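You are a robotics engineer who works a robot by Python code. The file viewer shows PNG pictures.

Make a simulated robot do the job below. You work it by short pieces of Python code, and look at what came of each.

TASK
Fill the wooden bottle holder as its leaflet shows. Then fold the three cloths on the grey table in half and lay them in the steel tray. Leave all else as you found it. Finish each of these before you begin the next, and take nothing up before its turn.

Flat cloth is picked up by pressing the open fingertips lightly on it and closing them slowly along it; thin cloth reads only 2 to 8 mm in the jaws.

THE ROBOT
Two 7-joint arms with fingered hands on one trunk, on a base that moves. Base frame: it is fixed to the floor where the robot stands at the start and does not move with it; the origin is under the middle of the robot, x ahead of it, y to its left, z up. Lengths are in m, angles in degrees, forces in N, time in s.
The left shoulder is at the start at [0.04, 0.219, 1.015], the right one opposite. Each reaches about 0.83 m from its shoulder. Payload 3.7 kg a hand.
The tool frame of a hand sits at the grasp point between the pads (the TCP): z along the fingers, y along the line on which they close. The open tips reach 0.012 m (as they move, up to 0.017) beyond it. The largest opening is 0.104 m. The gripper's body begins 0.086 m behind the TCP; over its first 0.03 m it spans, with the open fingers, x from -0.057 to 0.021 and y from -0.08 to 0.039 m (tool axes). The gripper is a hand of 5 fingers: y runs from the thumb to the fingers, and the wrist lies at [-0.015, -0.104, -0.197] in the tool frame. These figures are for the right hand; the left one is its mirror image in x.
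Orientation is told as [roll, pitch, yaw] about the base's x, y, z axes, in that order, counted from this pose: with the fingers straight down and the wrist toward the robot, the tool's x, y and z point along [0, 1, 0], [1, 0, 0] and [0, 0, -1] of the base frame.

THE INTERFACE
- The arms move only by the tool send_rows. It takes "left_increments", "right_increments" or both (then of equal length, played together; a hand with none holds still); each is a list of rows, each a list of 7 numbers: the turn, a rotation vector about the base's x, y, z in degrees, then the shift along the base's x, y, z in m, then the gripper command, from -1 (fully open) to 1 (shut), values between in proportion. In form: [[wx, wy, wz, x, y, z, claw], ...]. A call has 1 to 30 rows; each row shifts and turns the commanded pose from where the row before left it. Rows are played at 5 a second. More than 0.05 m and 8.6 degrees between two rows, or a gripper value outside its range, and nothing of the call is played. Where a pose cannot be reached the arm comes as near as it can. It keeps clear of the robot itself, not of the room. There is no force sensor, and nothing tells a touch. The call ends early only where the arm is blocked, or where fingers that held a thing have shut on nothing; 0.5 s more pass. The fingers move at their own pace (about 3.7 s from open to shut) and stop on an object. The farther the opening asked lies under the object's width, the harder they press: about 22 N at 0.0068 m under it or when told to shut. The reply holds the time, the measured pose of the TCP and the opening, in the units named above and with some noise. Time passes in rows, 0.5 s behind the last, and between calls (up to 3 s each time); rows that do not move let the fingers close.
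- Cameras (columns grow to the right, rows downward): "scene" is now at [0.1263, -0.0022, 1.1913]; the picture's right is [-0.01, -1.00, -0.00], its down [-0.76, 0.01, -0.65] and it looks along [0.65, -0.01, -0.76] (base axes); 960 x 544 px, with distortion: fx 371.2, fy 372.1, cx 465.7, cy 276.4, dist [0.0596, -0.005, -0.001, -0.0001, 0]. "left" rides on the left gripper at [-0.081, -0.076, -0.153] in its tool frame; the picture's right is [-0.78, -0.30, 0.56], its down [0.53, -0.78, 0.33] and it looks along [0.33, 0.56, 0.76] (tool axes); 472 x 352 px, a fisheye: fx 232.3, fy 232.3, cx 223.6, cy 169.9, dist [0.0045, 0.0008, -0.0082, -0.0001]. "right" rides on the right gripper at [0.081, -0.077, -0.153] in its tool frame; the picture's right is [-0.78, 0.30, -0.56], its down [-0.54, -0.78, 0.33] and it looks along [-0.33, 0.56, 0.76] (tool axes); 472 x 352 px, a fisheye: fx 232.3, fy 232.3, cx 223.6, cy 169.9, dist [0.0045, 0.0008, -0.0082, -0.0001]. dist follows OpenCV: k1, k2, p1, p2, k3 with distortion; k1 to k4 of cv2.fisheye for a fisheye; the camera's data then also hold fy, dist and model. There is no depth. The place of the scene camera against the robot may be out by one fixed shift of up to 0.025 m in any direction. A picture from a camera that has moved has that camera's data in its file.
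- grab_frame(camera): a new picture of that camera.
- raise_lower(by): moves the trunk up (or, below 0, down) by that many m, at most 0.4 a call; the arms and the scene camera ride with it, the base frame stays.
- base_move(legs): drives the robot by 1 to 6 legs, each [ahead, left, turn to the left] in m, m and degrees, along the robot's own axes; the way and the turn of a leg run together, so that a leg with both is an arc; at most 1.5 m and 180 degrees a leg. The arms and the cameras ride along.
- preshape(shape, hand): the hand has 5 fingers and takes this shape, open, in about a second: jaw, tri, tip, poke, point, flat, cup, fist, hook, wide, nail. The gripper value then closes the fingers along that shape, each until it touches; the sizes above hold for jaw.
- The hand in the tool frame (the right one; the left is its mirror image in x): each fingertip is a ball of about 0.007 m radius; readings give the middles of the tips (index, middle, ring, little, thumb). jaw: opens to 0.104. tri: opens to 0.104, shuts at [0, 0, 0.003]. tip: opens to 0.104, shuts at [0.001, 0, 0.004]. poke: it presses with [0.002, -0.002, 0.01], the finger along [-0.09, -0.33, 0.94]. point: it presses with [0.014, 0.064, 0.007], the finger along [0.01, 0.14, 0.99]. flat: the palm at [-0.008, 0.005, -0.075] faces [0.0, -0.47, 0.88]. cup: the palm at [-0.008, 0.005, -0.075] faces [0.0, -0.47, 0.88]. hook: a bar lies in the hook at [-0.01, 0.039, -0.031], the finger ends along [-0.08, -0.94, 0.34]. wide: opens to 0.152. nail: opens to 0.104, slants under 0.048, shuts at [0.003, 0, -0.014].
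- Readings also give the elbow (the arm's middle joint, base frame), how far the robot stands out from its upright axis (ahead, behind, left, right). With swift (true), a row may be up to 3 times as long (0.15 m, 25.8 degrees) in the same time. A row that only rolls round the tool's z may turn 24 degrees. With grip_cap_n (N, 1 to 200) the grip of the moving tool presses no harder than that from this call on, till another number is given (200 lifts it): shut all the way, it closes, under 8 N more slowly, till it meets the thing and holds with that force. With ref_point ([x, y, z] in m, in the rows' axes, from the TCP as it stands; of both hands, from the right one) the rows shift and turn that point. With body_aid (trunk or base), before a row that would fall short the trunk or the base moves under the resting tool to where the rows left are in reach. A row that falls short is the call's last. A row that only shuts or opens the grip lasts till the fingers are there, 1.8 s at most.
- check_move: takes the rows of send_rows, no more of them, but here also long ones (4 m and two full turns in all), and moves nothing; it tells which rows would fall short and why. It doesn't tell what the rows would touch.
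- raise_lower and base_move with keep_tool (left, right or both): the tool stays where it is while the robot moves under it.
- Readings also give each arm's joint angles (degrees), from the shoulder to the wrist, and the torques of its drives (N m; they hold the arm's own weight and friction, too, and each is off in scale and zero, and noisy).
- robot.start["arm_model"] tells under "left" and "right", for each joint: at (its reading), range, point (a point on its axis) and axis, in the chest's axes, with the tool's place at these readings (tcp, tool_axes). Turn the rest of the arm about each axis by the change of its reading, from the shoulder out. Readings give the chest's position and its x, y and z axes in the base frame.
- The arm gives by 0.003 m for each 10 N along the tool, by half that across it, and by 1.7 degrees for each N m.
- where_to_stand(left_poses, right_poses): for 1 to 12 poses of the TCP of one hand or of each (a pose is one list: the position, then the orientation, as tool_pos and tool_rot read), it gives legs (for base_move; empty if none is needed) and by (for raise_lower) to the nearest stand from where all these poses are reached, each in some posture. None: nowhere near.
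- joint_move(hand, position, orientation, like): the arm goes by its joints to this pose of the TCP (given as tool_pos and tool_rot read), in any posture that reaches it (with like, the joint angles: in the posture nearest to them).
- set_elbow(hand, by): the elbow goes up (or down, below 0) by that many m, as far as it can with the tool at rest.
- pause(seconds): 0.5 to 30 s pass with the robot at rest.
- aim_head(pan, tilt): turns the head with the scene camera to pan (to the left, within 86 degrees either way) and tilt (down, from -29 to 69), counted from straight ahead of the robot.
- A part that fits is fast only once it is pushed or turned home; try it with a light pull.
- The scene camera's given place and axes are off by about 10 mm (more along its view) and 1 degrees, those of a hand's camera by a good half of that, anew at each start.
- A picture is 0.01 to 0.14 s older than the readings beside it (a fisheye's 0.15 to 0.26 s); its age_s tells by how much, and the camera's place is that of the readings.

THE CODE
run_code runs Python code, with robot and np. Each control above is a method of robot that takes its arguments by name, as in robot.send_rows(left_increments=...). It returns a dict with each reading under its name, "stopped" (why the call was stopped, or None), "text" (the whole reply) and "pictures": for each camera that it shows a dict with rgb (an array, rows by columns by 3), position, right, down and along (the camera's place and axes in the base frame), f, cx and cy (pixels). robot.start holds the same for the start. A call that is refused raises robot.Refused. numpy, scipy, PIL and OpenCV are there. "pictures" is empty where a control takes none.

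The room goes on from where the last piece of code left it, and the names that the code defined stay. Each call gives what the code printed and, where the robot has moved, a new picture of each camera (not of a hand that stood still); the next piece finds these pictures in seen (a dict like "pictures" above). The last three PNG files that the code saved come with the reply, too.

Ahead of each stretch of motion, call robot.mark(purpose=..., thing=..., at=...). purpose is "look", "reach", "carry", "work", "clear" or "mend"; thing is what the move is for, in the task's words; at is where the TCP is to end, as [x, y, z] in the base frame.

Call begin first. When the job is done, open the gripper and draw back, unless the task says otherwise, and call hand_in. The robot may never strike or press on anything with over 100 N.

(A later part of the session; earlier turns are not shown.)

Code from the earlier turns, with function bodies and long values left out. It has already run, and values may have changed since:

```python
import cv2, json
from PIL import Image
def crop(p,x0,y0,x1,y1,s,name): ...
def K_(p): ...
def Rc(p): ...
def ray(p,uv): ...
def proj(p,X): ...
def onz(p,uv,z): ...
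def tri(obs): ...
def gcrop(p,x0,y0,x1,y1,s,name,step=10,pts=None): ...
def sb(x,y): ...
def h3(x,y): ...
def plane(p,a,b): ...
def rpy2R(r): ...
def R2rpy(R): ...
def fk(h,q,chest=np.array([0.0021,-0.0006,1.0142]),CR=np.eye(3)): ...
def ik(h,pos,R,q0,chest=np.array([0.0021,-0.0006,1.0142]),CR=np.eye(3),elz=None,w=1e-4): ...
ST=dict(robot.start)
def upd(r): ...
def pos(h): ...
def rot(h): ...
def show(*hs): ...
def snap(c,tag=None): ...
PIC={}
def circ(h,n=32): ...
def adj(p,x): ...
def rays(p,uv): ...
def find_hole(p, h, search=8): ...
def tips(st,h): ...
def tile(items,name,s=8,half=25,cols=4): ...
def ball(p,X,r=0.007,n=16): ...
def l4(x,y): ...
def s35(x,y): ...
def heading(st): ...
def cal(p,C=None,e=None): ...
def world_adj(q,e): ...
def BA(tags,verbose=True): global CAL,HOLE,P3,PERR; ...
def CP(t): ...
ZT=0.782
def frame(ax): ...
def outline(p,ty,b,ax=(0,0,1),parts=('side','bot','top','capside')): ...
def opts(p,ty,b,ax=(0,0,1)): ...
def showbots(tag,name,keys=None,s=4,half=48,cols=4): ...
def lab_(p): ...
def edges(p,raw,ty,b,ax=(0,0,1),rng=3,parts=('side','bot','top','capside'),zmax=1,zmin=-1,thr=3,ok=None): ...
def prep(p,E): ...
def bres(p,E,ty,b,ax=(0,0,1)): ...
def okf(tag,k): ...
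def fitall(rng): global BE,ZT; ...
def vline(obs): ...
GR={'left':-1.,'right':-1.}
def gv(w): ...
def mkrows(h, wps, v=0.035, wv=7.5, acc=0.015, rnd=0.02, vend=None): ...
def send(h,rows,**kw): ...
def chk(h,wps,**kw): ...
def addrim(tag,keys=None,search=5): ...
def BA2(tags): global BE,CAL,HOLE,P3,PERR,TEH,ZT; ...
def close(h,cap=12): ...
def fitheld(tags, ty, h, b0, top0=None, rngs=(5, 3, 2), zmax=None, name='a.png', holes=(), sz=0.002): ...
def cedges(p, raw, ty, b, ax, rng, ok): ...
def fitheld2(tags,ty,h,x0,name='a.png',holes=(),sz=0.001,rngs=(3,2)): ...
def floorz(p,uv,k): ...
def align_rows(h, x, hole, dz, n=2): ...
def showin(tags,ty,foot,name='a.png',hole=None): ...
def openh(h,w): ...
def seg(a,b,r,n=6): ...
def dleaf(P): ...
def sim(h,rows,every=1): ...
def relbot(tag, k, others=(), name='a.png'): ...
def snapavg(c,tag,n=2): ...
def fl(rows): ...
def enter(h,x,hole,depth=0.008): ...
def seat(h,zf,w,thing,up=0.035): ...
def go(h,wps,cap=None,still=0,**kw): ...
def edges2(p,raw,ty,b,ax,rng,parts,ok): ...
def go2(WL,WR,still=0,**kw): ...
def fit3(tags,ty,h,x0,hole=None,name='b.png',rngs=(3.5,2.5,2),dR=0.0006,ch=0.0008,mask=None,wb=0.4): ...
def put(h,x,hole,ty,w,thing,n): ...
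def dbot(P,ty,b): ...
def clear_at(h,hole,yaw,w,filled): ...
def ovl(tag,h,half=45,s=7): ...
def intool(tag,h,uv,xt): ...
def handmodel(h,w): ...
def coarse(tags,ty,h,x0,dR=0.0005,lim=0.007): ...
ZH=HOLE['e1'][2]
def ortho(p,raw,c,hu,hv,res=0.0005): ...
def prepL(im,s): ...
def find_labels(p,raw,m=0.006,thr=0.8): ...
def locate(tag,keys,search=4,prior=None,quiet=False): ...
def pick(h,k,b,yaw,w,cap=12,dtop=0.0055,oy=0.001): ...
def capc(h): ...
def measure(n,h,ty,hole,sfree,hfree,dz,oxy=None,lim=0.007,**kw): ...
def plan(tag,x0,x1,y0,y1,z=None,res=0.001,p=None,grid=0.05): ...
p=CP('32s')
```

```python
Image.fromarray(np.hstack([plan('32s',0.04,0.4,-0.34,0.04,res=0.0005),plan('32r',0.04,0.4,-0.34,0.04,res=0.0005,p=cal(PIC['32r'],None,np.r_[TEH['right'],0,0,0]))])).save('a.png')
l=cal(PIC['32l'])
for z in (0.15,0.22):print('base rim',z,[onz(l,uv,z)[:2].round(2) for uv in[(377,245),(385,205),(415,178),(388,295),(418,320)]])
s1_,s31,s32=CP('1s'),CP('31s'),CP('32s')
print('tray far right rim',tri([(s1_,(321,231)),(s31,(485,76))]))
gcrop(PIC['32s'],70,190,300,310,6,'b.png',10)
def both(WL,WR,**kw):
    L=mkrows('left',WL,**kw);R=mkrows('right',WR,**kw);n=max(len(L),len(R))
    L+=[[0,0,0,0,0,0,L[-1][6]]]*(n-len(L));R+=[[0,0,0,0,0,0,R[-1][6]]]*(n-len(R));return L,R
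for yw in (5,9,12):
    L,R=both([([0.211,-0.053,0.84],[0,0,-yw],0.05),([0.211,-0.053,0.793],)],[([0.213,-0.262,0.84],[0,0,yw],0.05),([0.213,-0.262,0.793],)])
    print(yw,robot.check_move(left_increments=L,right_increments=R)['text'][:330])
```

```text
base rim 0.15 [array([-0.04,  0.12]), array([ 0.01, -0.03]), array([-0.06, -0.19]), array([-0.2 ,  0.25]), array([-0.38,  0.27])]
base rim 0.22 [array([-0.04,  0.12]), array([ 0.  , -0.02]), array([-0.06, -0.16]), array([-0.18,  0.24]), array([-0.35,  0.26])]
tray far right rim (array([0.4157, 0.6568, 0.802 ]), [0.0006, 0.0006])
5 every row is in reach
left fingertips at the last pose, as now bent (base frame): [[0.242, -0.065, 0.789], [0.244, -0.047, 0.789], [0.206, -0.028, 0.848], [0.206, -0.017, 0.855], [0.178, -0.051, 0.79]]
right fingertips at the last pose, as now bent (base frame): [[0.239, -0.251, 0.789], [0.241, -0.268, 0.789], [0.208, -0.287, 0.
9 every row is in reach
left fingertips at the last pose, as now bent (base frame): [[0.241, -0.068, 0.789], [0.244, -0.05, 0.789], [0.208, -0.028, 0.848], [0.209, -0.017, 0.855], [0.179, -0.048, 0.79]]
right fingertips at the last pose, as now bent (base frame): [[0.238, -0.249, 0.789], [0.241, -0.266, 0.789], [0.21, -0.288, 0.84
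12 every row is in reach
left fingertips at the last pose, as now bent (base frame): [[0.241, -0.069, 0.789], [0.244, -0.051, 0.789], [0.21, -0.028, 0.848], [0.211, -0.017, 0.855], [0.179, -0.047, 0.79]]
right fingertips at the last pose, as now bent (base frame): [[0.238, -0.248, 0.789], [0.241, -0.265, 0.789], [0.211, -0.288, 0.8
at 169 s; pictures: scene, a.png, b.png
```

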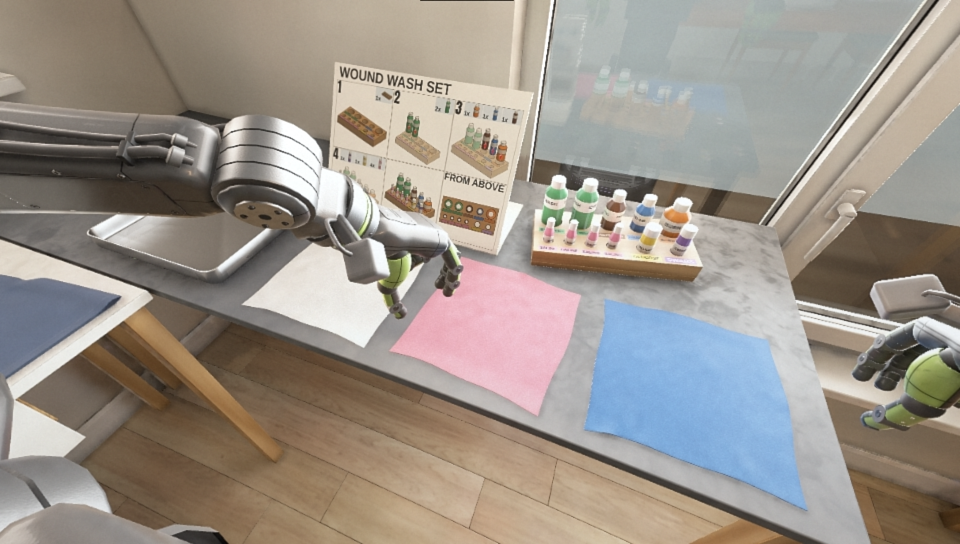

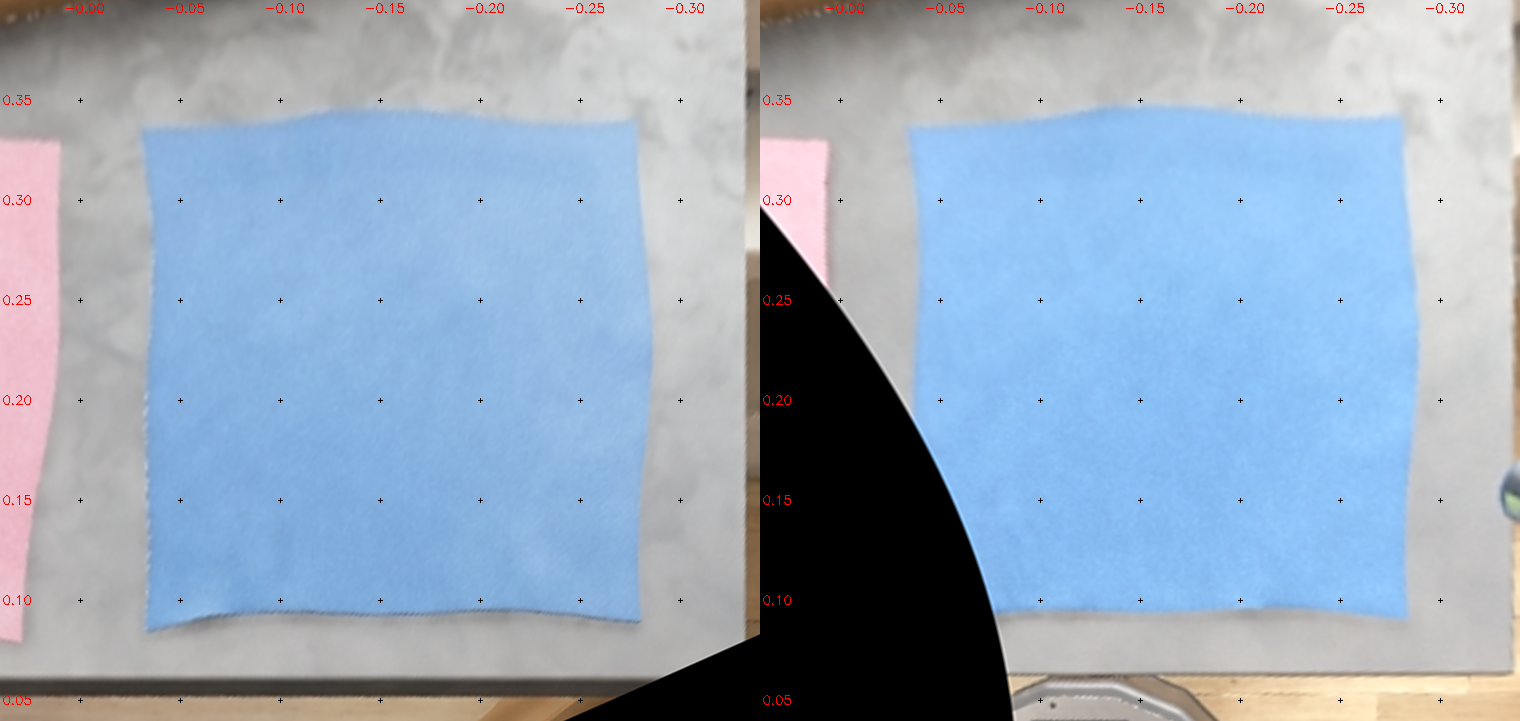

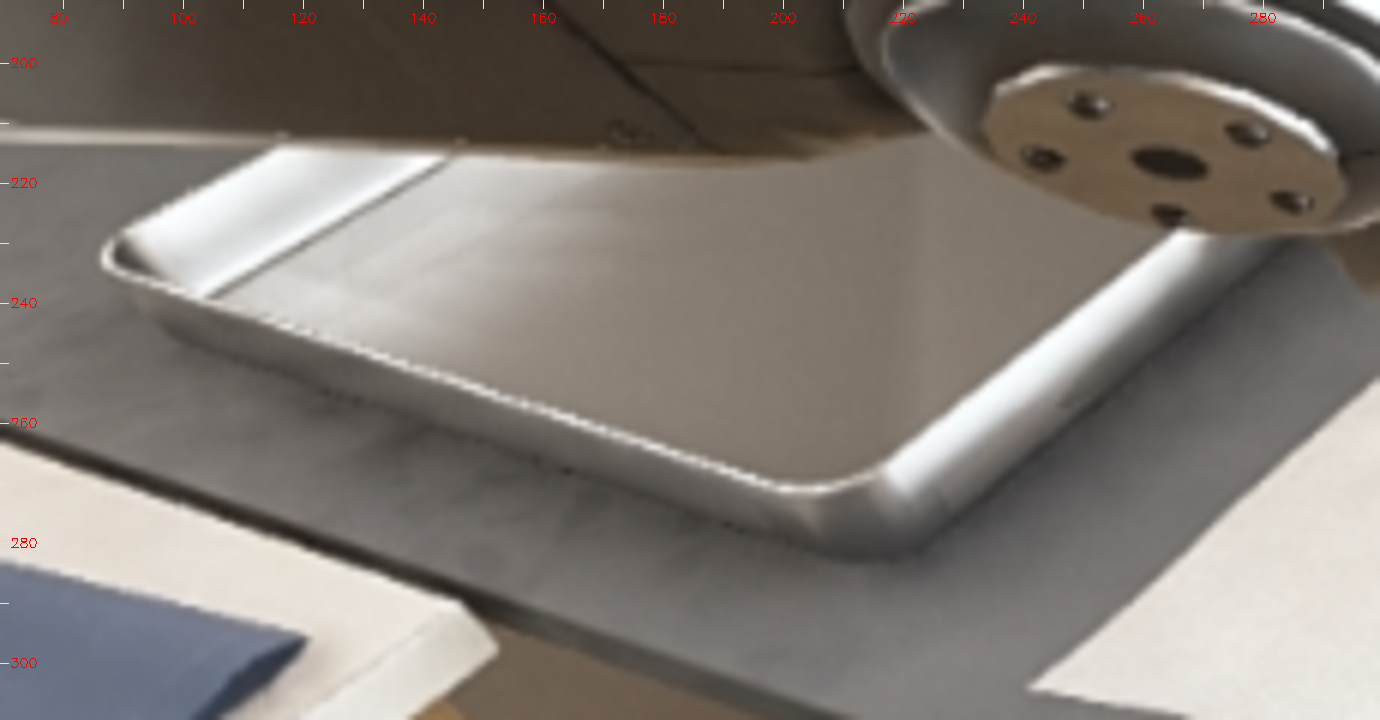

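```python
robot.mark(purpose='reach',thing='blue cloth',at=[0.212,-0.266,0.793])
go2([([0.205,-0.035,0.86],[-0.3,1.3,-10],0.05),([0.2105,-0.054,0.815],)],[([0.21,-0.266,0.86],[0.3,1.3,10],0.05),([0.2115,-0.266,0.812],)],still=1,vend=0.008);show()
print(ST['left_fingertips'],ST['right_fingertips'],tips(ST,'left')[[0,1,4]],tips(ST,'right')[[0,1,4]])
snapavg('scene','33s',3);snapavg('left','33l',3);snapavg('right','33r',3)
Image.fromarray(np.hstack([plan('33l',0.04,0.4,-0.34,0.04,res=0.0005,p=cal(PIC['33l'])),plan('33r',0.04,0.4,-0.34,0.04,res=0.0005,p=cal(PIC['33r']))])).save('a.png')
```

```text
left pos [0.2112, -0.0544, 0.8151] rot [-0.2, 1.1, -9.8] w 0.0483 q [93.2, 8.3, -114.0, 95.7, 51.1, -63.1, 94.5] el [0.077, 0.2471, 1.133]
right pos [0.2115, -0.2659, 0.8121] rot [0.3, 1.4, 10.2] w 0.0489 q [97.9, 61.1, -121.7, 111.0, -129.4, 41.8, -119.2] el [-0.072, -0.489, 1.1361]
t 172.2 base [-0.2747, 0.0062, 0.1] chest [-0.2773, -0.002, 1.123]
[[-0.0089, 0.0328, 0.0043], [0.0099, 0.033, 0.0033], [0.0253, -0.007, -0.0549], [0.0358, -0.0085, -0.0621], [-0.0003, -0.0329, 0.0033]] [[0.0092, 0.0326, 0.0046], [-0.0097, 0.032, 0.0037], [-0.0251, -0.0069, -0.0545], [-0.0371, -0.0084, -0.0619], [0.0009, -0.0326, 0.003]] [[ 0.2419 -0.0688  0.8102]
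 [ 0.2453 -0.0503  0.8111]
 [ 0.1787 -0.0491  0.8124]] [[ 0.2418 -0.2511  0.8068]
 [ 0.2446 -0.2698  0.8076]
 [ 0.1792 -0.2708  0.8099]]
at 172 s; pictures: scene, right, left, a.png
```

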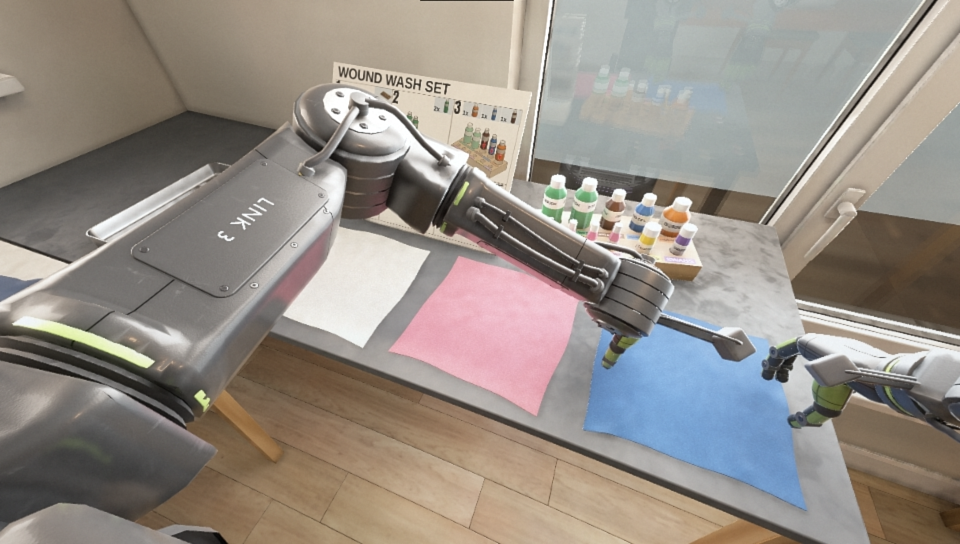

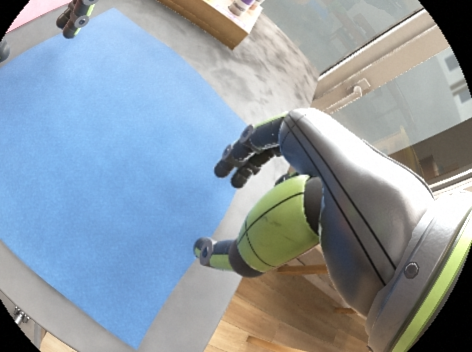

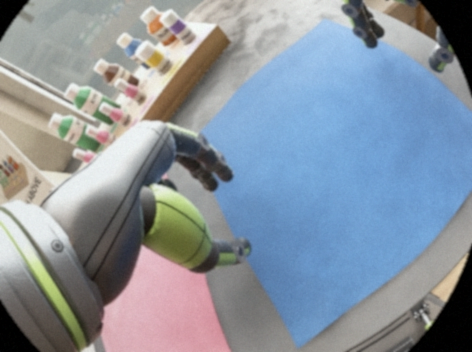

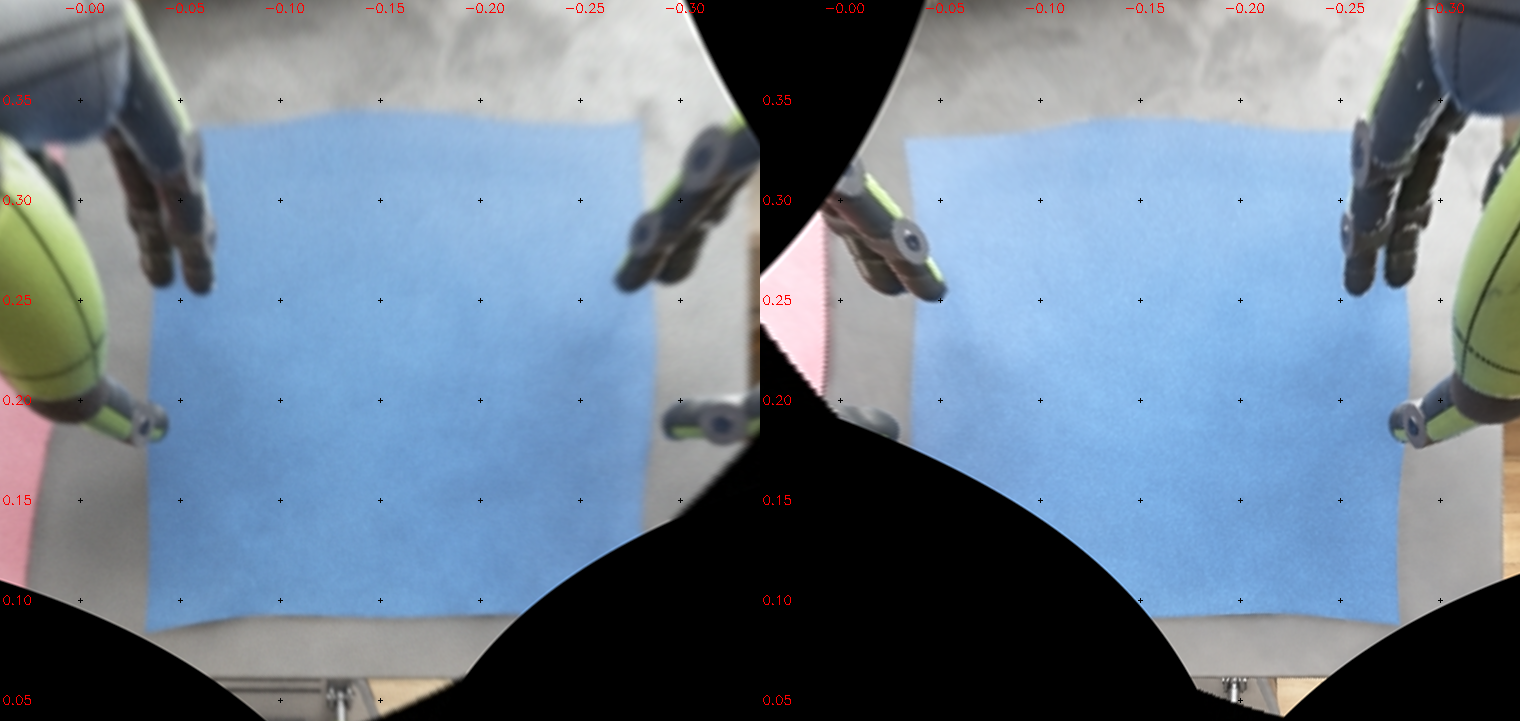

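```python
def jz(h):
    # vertical force at the tool per unit joint torque, from the arm model
    q=np.array(ST[h+'_joint angles']);ch=np.array(ST['chest position']);CR=np.array(ST['chest axes']).T;t0=fk(h,q,ch,CR)[0]
    return np.array([(fk(h,q+np.eye(7)[i]*0.1,ch,CR)[0]-t0)/np.radians(0.1) for i in range(7)])
def two(rowsL,rowsR,**kw):
    r=upd(robot.send_rows(left_increments=fl(rowsL),right_increments=fl(rowsR),**kw));GR['left']=rowsL[-1][6];GR['right']=rowsR[-1][6];return r
def state():
    for h in('left','right'): print(h,ST[h+'_tool_pos'],ST[h+'_tool_rot'],'w',ST[h+'_grip_width'],'tq',ST[h+'_joint torques'],'tipz',tips(ST,h)[[0,1,4],2].round(4))
state()
go2([([0.2125,-0.054,0.7955],[0,-0.7,-7],0.05)],[([0.2125,-0.2645,0.7915],[0,-0.9,7],0.05)],acc=0.006,vend=0.004);state()
two([[0,0,0,0,0,-0.0025,GR['left']]],[[0,0,0,0,0,-0.0025,GR['right']]]);state()
```

```text
left [0.2112, -0.0544, 0.8151] [-0.2, 1.1, -9.8] w 0.0483 tq [16.4, 1.05, 6.4, -0.04, -0.45, -0.02, -0.12] tipz [0.8102 0.8111 0.8124]
right [0.2115, -0.2659, 0.8121] [0.3, 1.4, 10.2] w 0.0489 tq [12.46, -1.73, 6.83, -0.5, -0.43, -0.39, 0.29] tipz [0.8068 0.8076 0.8099]
left [0.2126, -0.054, 0.7954] [0.0, -0.4, -7.2] w 0.0483 tq [16.54, 0.22, 6.27, -0.15, -0.39, -0.18, -0.05] tipz [0.7913 0.7923 0.7919]
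right [0.2126, -0.2643, 0.7907] [0.2, -0.8, 6.8] w 0.0489 tq [11.66, -1.02, 6.3, -0.26, -0.57, -0.35, 0.23] tipz [0.7866 0.7874 0.7872]
left [0.2129, -0.054, 0.7934] [0.0, -0.4, -7.2] w 0.0483 tq [16.67, -0.11, 6.14, 0.24, -0.4, 0.01, -0.01] tipz [0.7893 0.7903 0.7899]
right [0.2128, -0.2643, 0.79] [0.2, -0.8, 6.8] w 0.0494 tq [11.19, -1.08, 5.82, -0.64, -0.35, -0.38, 0.18] tipz [0.7859 0.7867 0.7865]
at 174 s; pictures: scene, right, left
```

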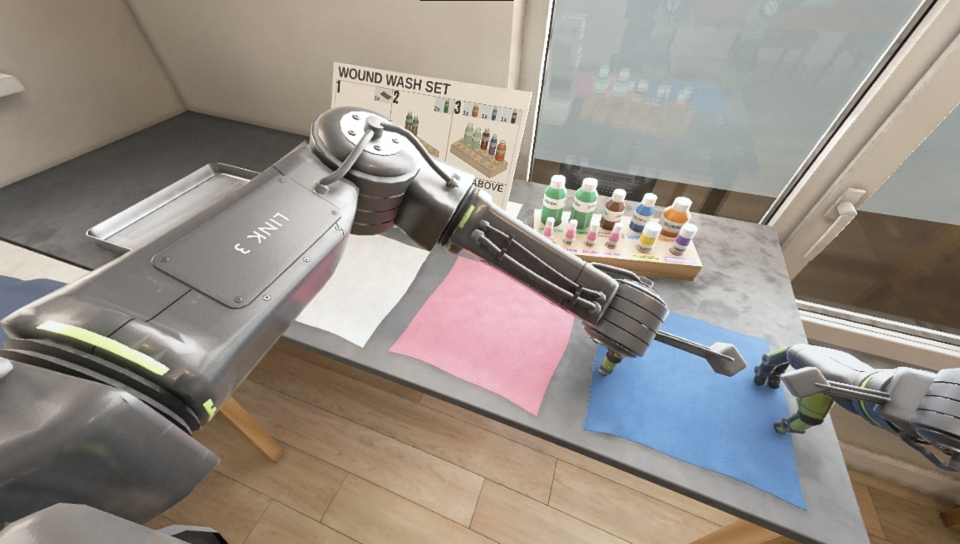

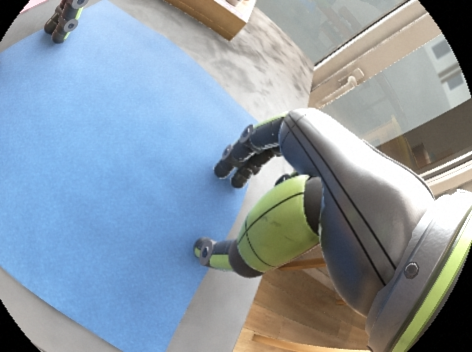

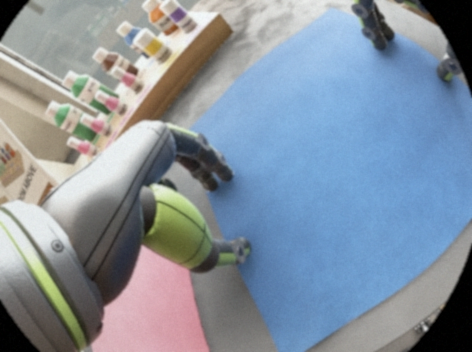

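```python
two([[0,0,0,0,0,-0.0022,GR['left']]],[[0,0,0,0,0,-0.0003,GR['right']]]);state();print(jz('left')[:,2],jz('right')[:,2])
snapavg('left','34l');snapavg('right','34r');snapavg('scene','34s')
tile([(PIC['34l'],(232,212),[[0,0]],'l'),(PIC['34r'],(215,212),[[0,0]],'r')],'a.png',6,60,2)
```

```text
left [0.2129, -0.0541, 0.7929] [0.0, -0.4, -7.2] w 0.0483 tq [15.23, -0.35, 5.18, -0.08, -0.25, 0.09, -0.07] tipz [0.7888 0.7898 0.7898]
right [0.2123, -0.2642, 0.7899] [0.2, -0.7, 6.9] w 0.0494 tq [10.66, -0.46, 5.43, -0.3, -0.34, -0.29, 0.17] tipz [0.7857 0.7866 0.7865]
[ 0.4514  0.0005  0.3251 -0.0417 -0.0926 -0.0041  0.0093] [ 0.4508 -0.0021  0.3703  0.021  -0.0589 -0.0466  0.0093]
at 175 s; pictures: scene, a.png
```

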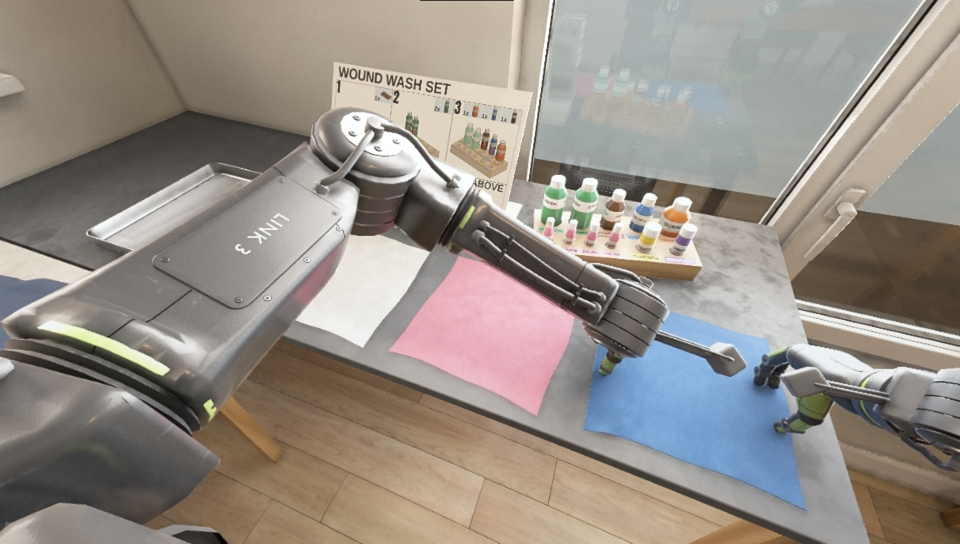

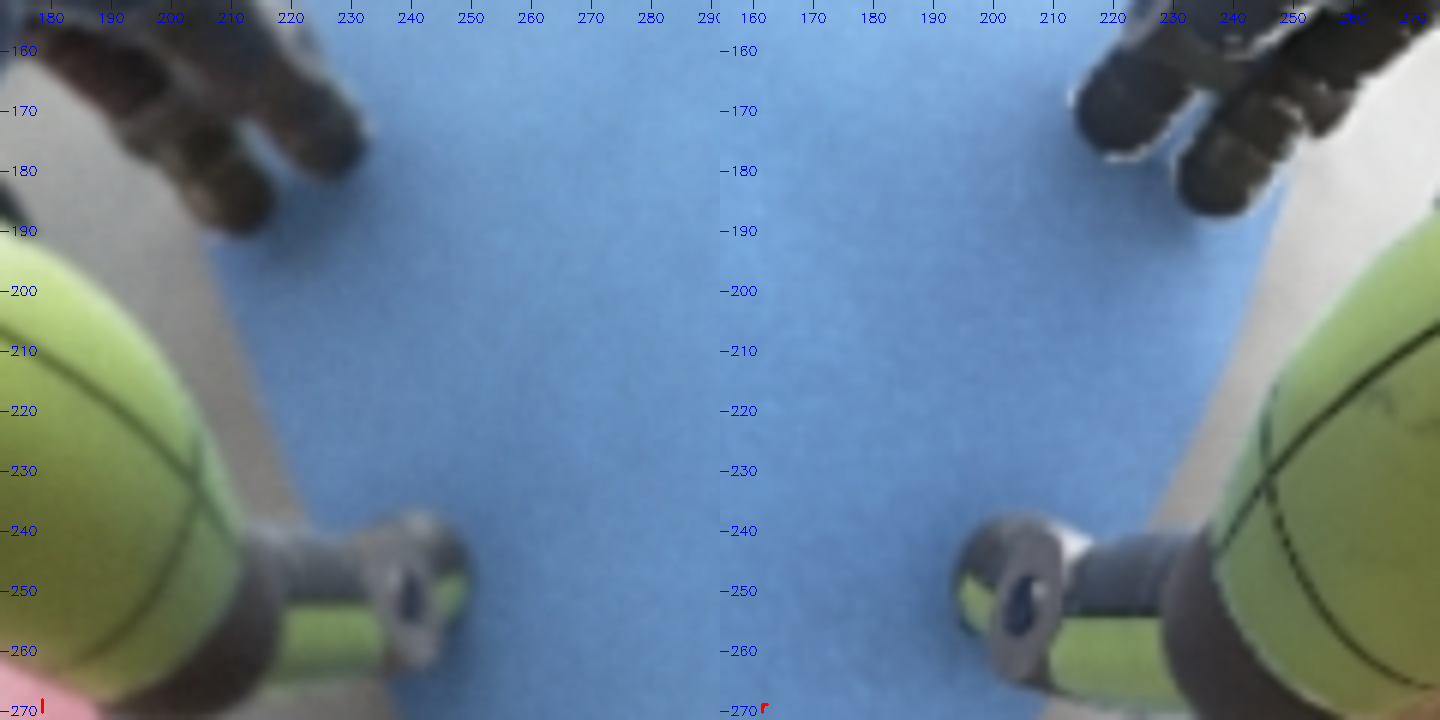

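```python
robot.mark(purpose='work',thing='blue cloth',at=[0.2125,-0.264,0.93])
def pinch(cap=20):
    rows=[[0,0,0,0,0,0,gv(w)] for w in(0.042,0.034,0.026,0.018,0.0)]
    two(rows,rows,grip_cap_n=cap);state();print(np.array(ST['left_fingertips'])[[0,1,4]],np.array(ST['right_fingertips'])[[0,1,4]])
pinch()
snapavg('left','35l');snapavg('right','35r');snapavg('scene','35s')
tile([(PIC['35l'],(232,212),[[0,0]],'l'),(PIC['35r'],(215,212),[[0,0]],'r')],'a.png',6,60,2)
```

```text
left [0.2127, -0.054, 0.7924] [0.0, -0.4, -7.3] w 0.0 tq [15.41, 0.64, 5.53, -0.5, -0.29, -0.07, -0.07] tipz [0.7899 0.7897 0.7891]
right [0.2124, -0.2646, 0.7887] [0.2, -0.8, 6.8] w 0.0 tq [11.4, -0.61, 6.69, -0.26, -0.57, -0.41, 0.27] tipz [0.7858 0.7859 0.7872]
[[-0.0092 -0.0011  0.0025]
 [ 0.0063  0.0048  0.0027]
 [-0.0002 -0.002   0.0033]] [[ 0.0097 -0.0019  0.0029]
 [-0.0083  0.0001  0.0028]
 [ 0.0016 -0.0039  0.0015]]
at 179 s; pictures: scene, right, left, a.png
```

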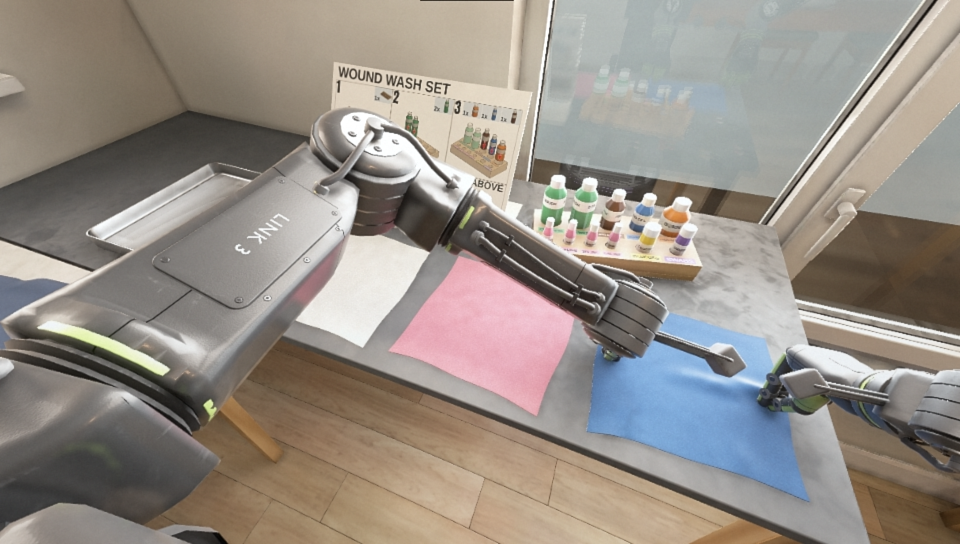

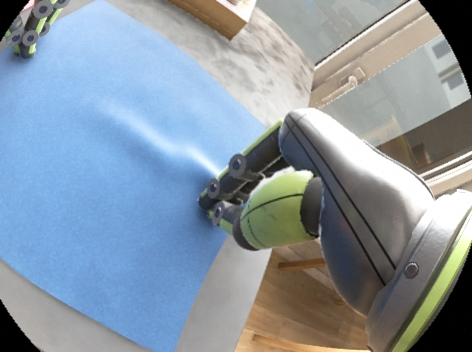

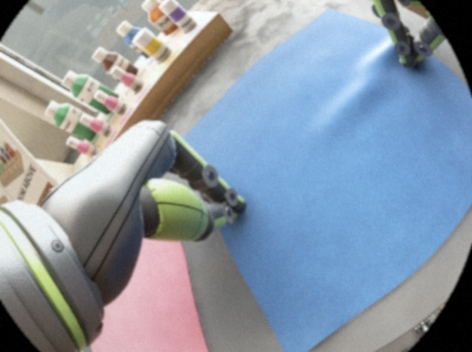

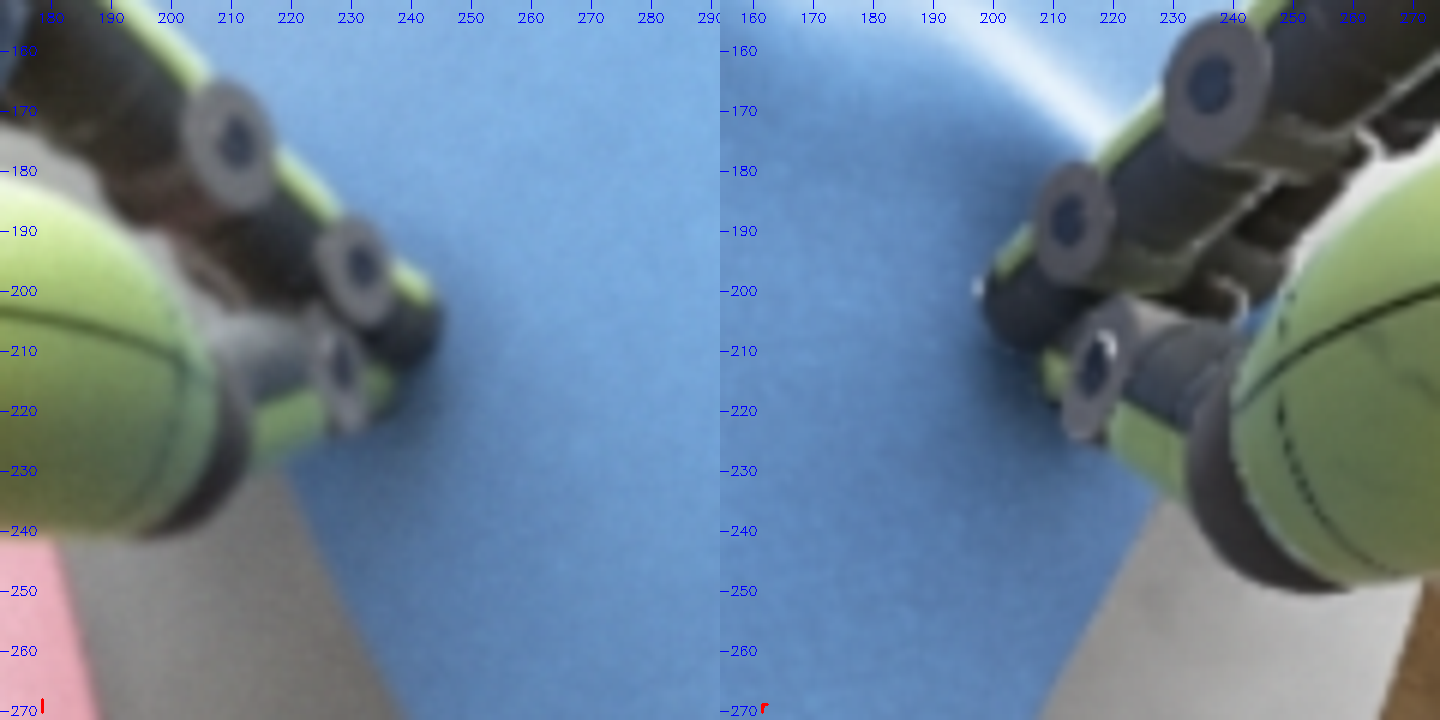

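```python
Image.fromarray(np.vstack([np.hstack([plan(n+'l',0.04,0.4,-0.34,0.04,res=0.0006,p=cal(PIC[n+'l'])),plan(n+'r',0.04,0.4,-0.34,0.04,res=0.0006,p=cal(PIC[n+'r'],None,np.r_[0,0,.003,0,0,0]))]) for n in('34','35')])).save('a.png')
tile([(PIC['34r'],(55,28),[[0,0]],'left hand seen by right, open'),(PIC['35r'],(35,35),[[0,0]],'shut'),(PIC['34l'],(412,40),[[0,0]],'right seen by left'),(PIC['35l'],(412,40),[[0,0]],'shut')],'b.png',7,50,2)
```

```text
at 179 s; pictures: a.png, b.png
```

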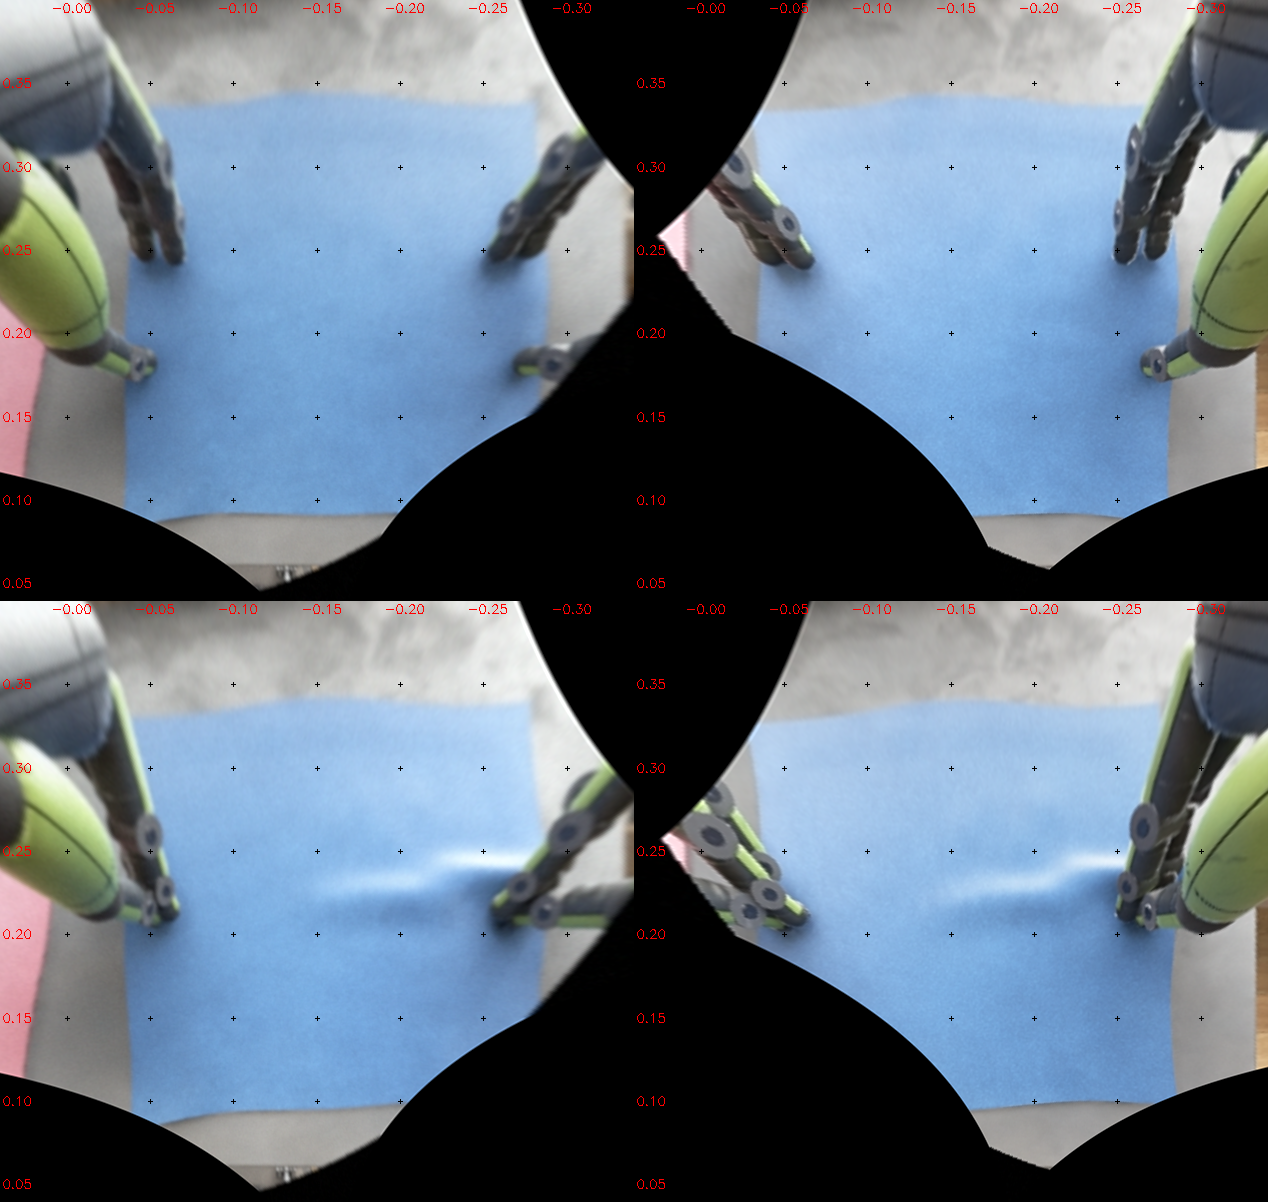

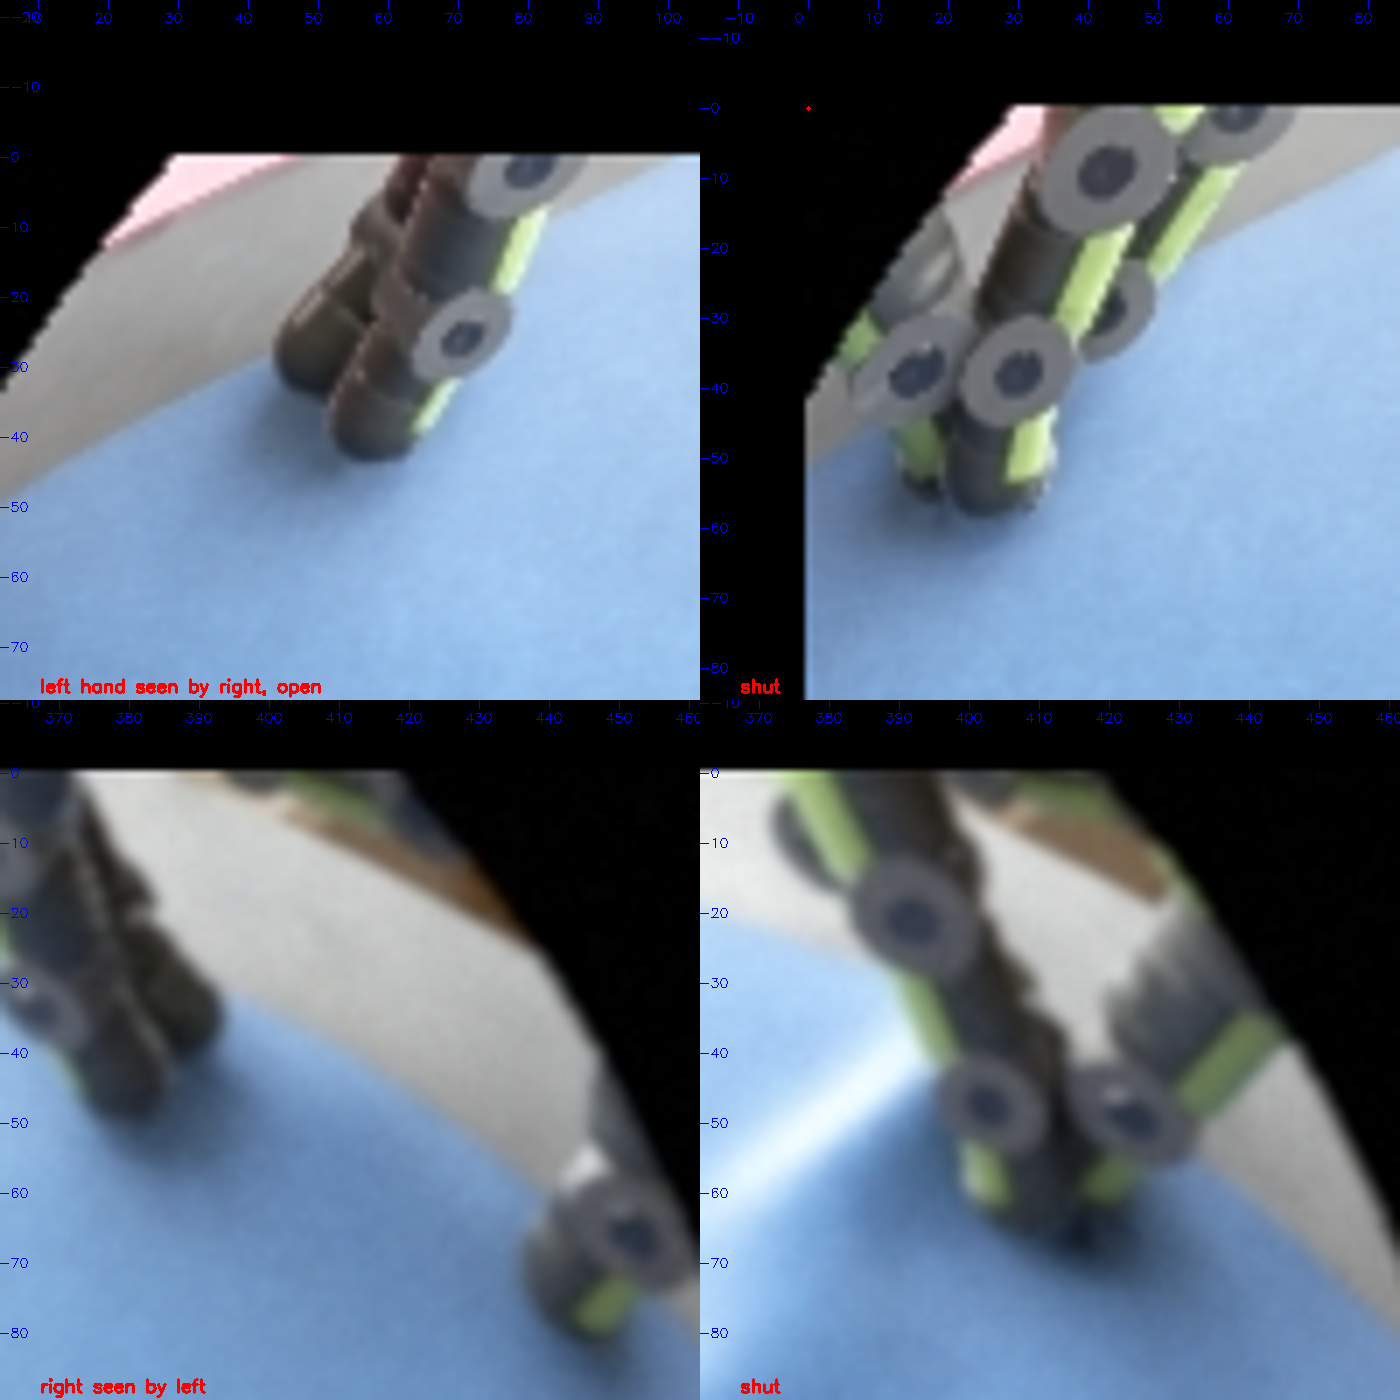

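```python
robot.mark(purpose='mend',thing='blue cloth',at=[0.2175,-0.2645,0.789])
two([[0,0,0,0,0,0.009,1],[0,0,0,0,0,0.009,gv(0.02)]],[[0,0,0,0,0,0.009,1],[0,0,0,0,0,0.009,gv(0.02)]])
upd(robot.preshape(shape='jaw',hand='left'));upd(robot.preshape(shape='jaw',hand='right'));GR['left']=GR['right']=-1.
state();print(ST['left_fingertips'],ST['right_fingertips'])
snapavg('left','36l');snapavg('right','36r')
Image.fromarray(np.hstack([plan('36l',0.04,0.4,-0.34,0.04,res=0.0006,p=cal(PIC['36l'])),plan('36r',0.04,0.4,-0.34,0.04,res=0.0006,p=cal(PIC['36r'],None,np.r_[0,0,.003,0,0,0]))])).save('a.png')
```

```text
left [0.2124, -0.0541, 0.8091] [0.0, -0.4, -7.2] w 0.0953 tq [17.39, 0.36, 5.92, 0.13, -0.53, 0.08, -0.01] tipz [0.8065 0.8051 0.8081]
right [0.2123, -0.2646, 0.806] [0.2, -0.8, 6.8] w 0.0964 tq [11.94, -0.9, 6.63, -0.24, -0.66, -0.46, 0.19] tipz [0.8044 0.8021 0.804 ]
[[-0.006, 0.0586, 0.003], [0.0108, 0.0591, 0.0044], [0.0282, 0.0595, 0.0004], [0.0427, 0.0569, -0.0192], [0.0002, -0.0592, 0.0006]] [[0.0063, 0.0568, 0.0024], [-0.0119, 0.0569, 0.0047], [-0.0282, 0.0535, 0.0014], [-0.0428, 0.0485, -0.0155], [-0.0006, -0.0589, 0.0012]]
at 182 s; pictures: scene, right, left, a.png
```

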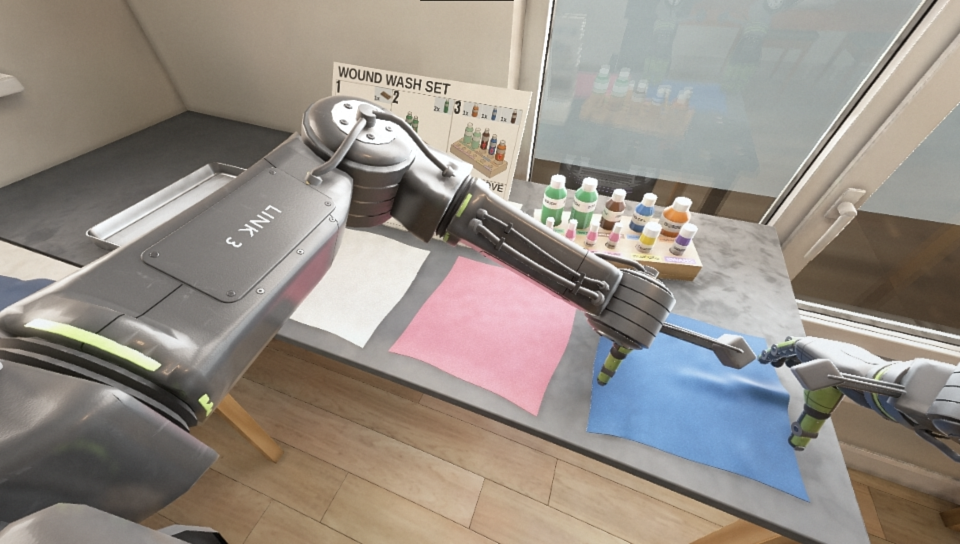

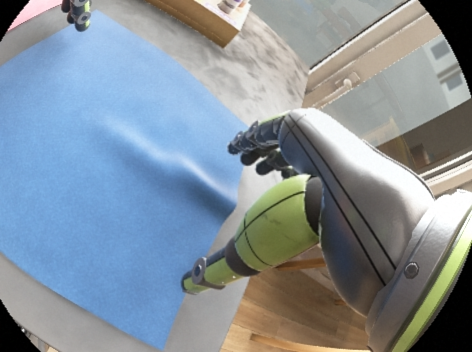

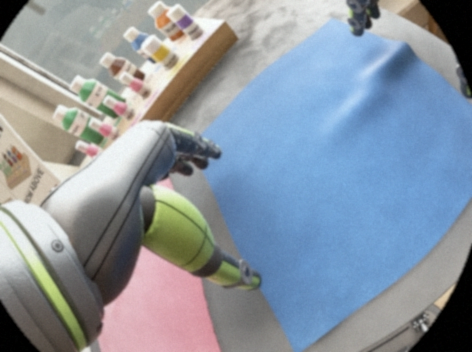

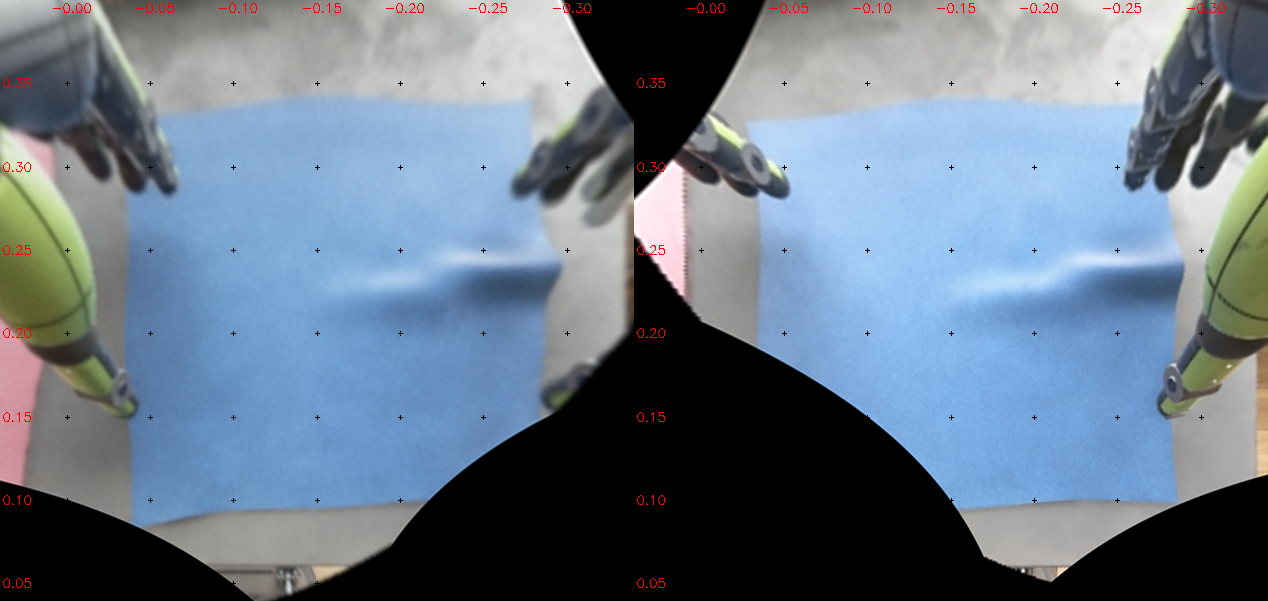

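```python
robot.mark(purpose='work',thing='blue cloth',at=[0.2175,-0.2645,0.788])
go2([([0.208,-0.055,0.7895],[0,-1.2,-6],0.088)],[([0.2175,-0.2635,0.7865],[0,-1.4,6],0.088)],acc=0.006,vend=0.003,still=1);state()
print(np.array(ST['left_fingertips'])[[0,1,4]],np.array(ST['right_fingertips'])[[0,1,4]])
def creep(w0,w1,n,cap=20):
    rows=[[0,0,0,1e-5*(-1)**i,0,0,gv(w)] for i,w in enumerate(np.linspace(w0,w1,n+1)[1:])]
    t=ST['time_s'];two(rows,rows,grip_cap_n=cap);state();print('took',ST['time_s']-t)
creep(0.088,0.06,7)
def look2(n,y0=-0.34,y1=0.04):
    snapavg('left',n+'l');snapavg('right',n+'r');snapavg('scene',n+'s')
    Image.fromarray(np.hstack([plan(n+'l',0.04,0.4,y0,y1,res=0.0006,p=cal(PIC[n+'l'])),plan(n+'r',0.04,0.4,y0,y1,res=0.0006,p=cal(PIC[n+'r'],None,np.r_[0,0,.003,0,0,0]))])).save('a.png')
look2('37')
```

```text
left [0.209, -0.0548, 0.7922] [0.0, -1.0, -6.0] w 0.0872 tq [14.49, -0.15, 4.32, 0.42, 0.08, 0.07, -0.11] tipz [0.7883 0.7886 0.7883]
right [0.2188, -0.2627, 0.789] [-0.1, -1.3, 6.4] w 0.0869 tq [10.14, -0.42, 4.82, -0.08, -0.17, -0.12, 0.17] tipz [0.7863 0.7855 0.7848]
[[-0.0054  0.0509  0.0048]
 [ 0.0108  0.0509  0.0045]
 [-0.0003 -0.0508  0.003 ]] [[ 0.0059  0.051   0.0038]
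 [-0.0108  0.0503  0.0047]
 [-0.0003 -0.051   0.003 ]]
left [0.2074, -0.0553, 0.7925] [0.0, -0.9, -6.0] w 0.0554 tq [14.16, 0.4, 3.8, -0.35, -0.3, -0.23, 0.05] tipz [0.7887 0.7893 0.7895]
right [0.2181, -0.2633, 0.7883] [-0.3, -1.5, 5.9] w 0.0375 tq [10.71, -0.16, 5.63, -0.15, -0.49, -0.18, 0.21] tipz [0.7856 0.786  0.7872]
took 4.0
at 188 s; pictures: scene, right, left, a.png
```

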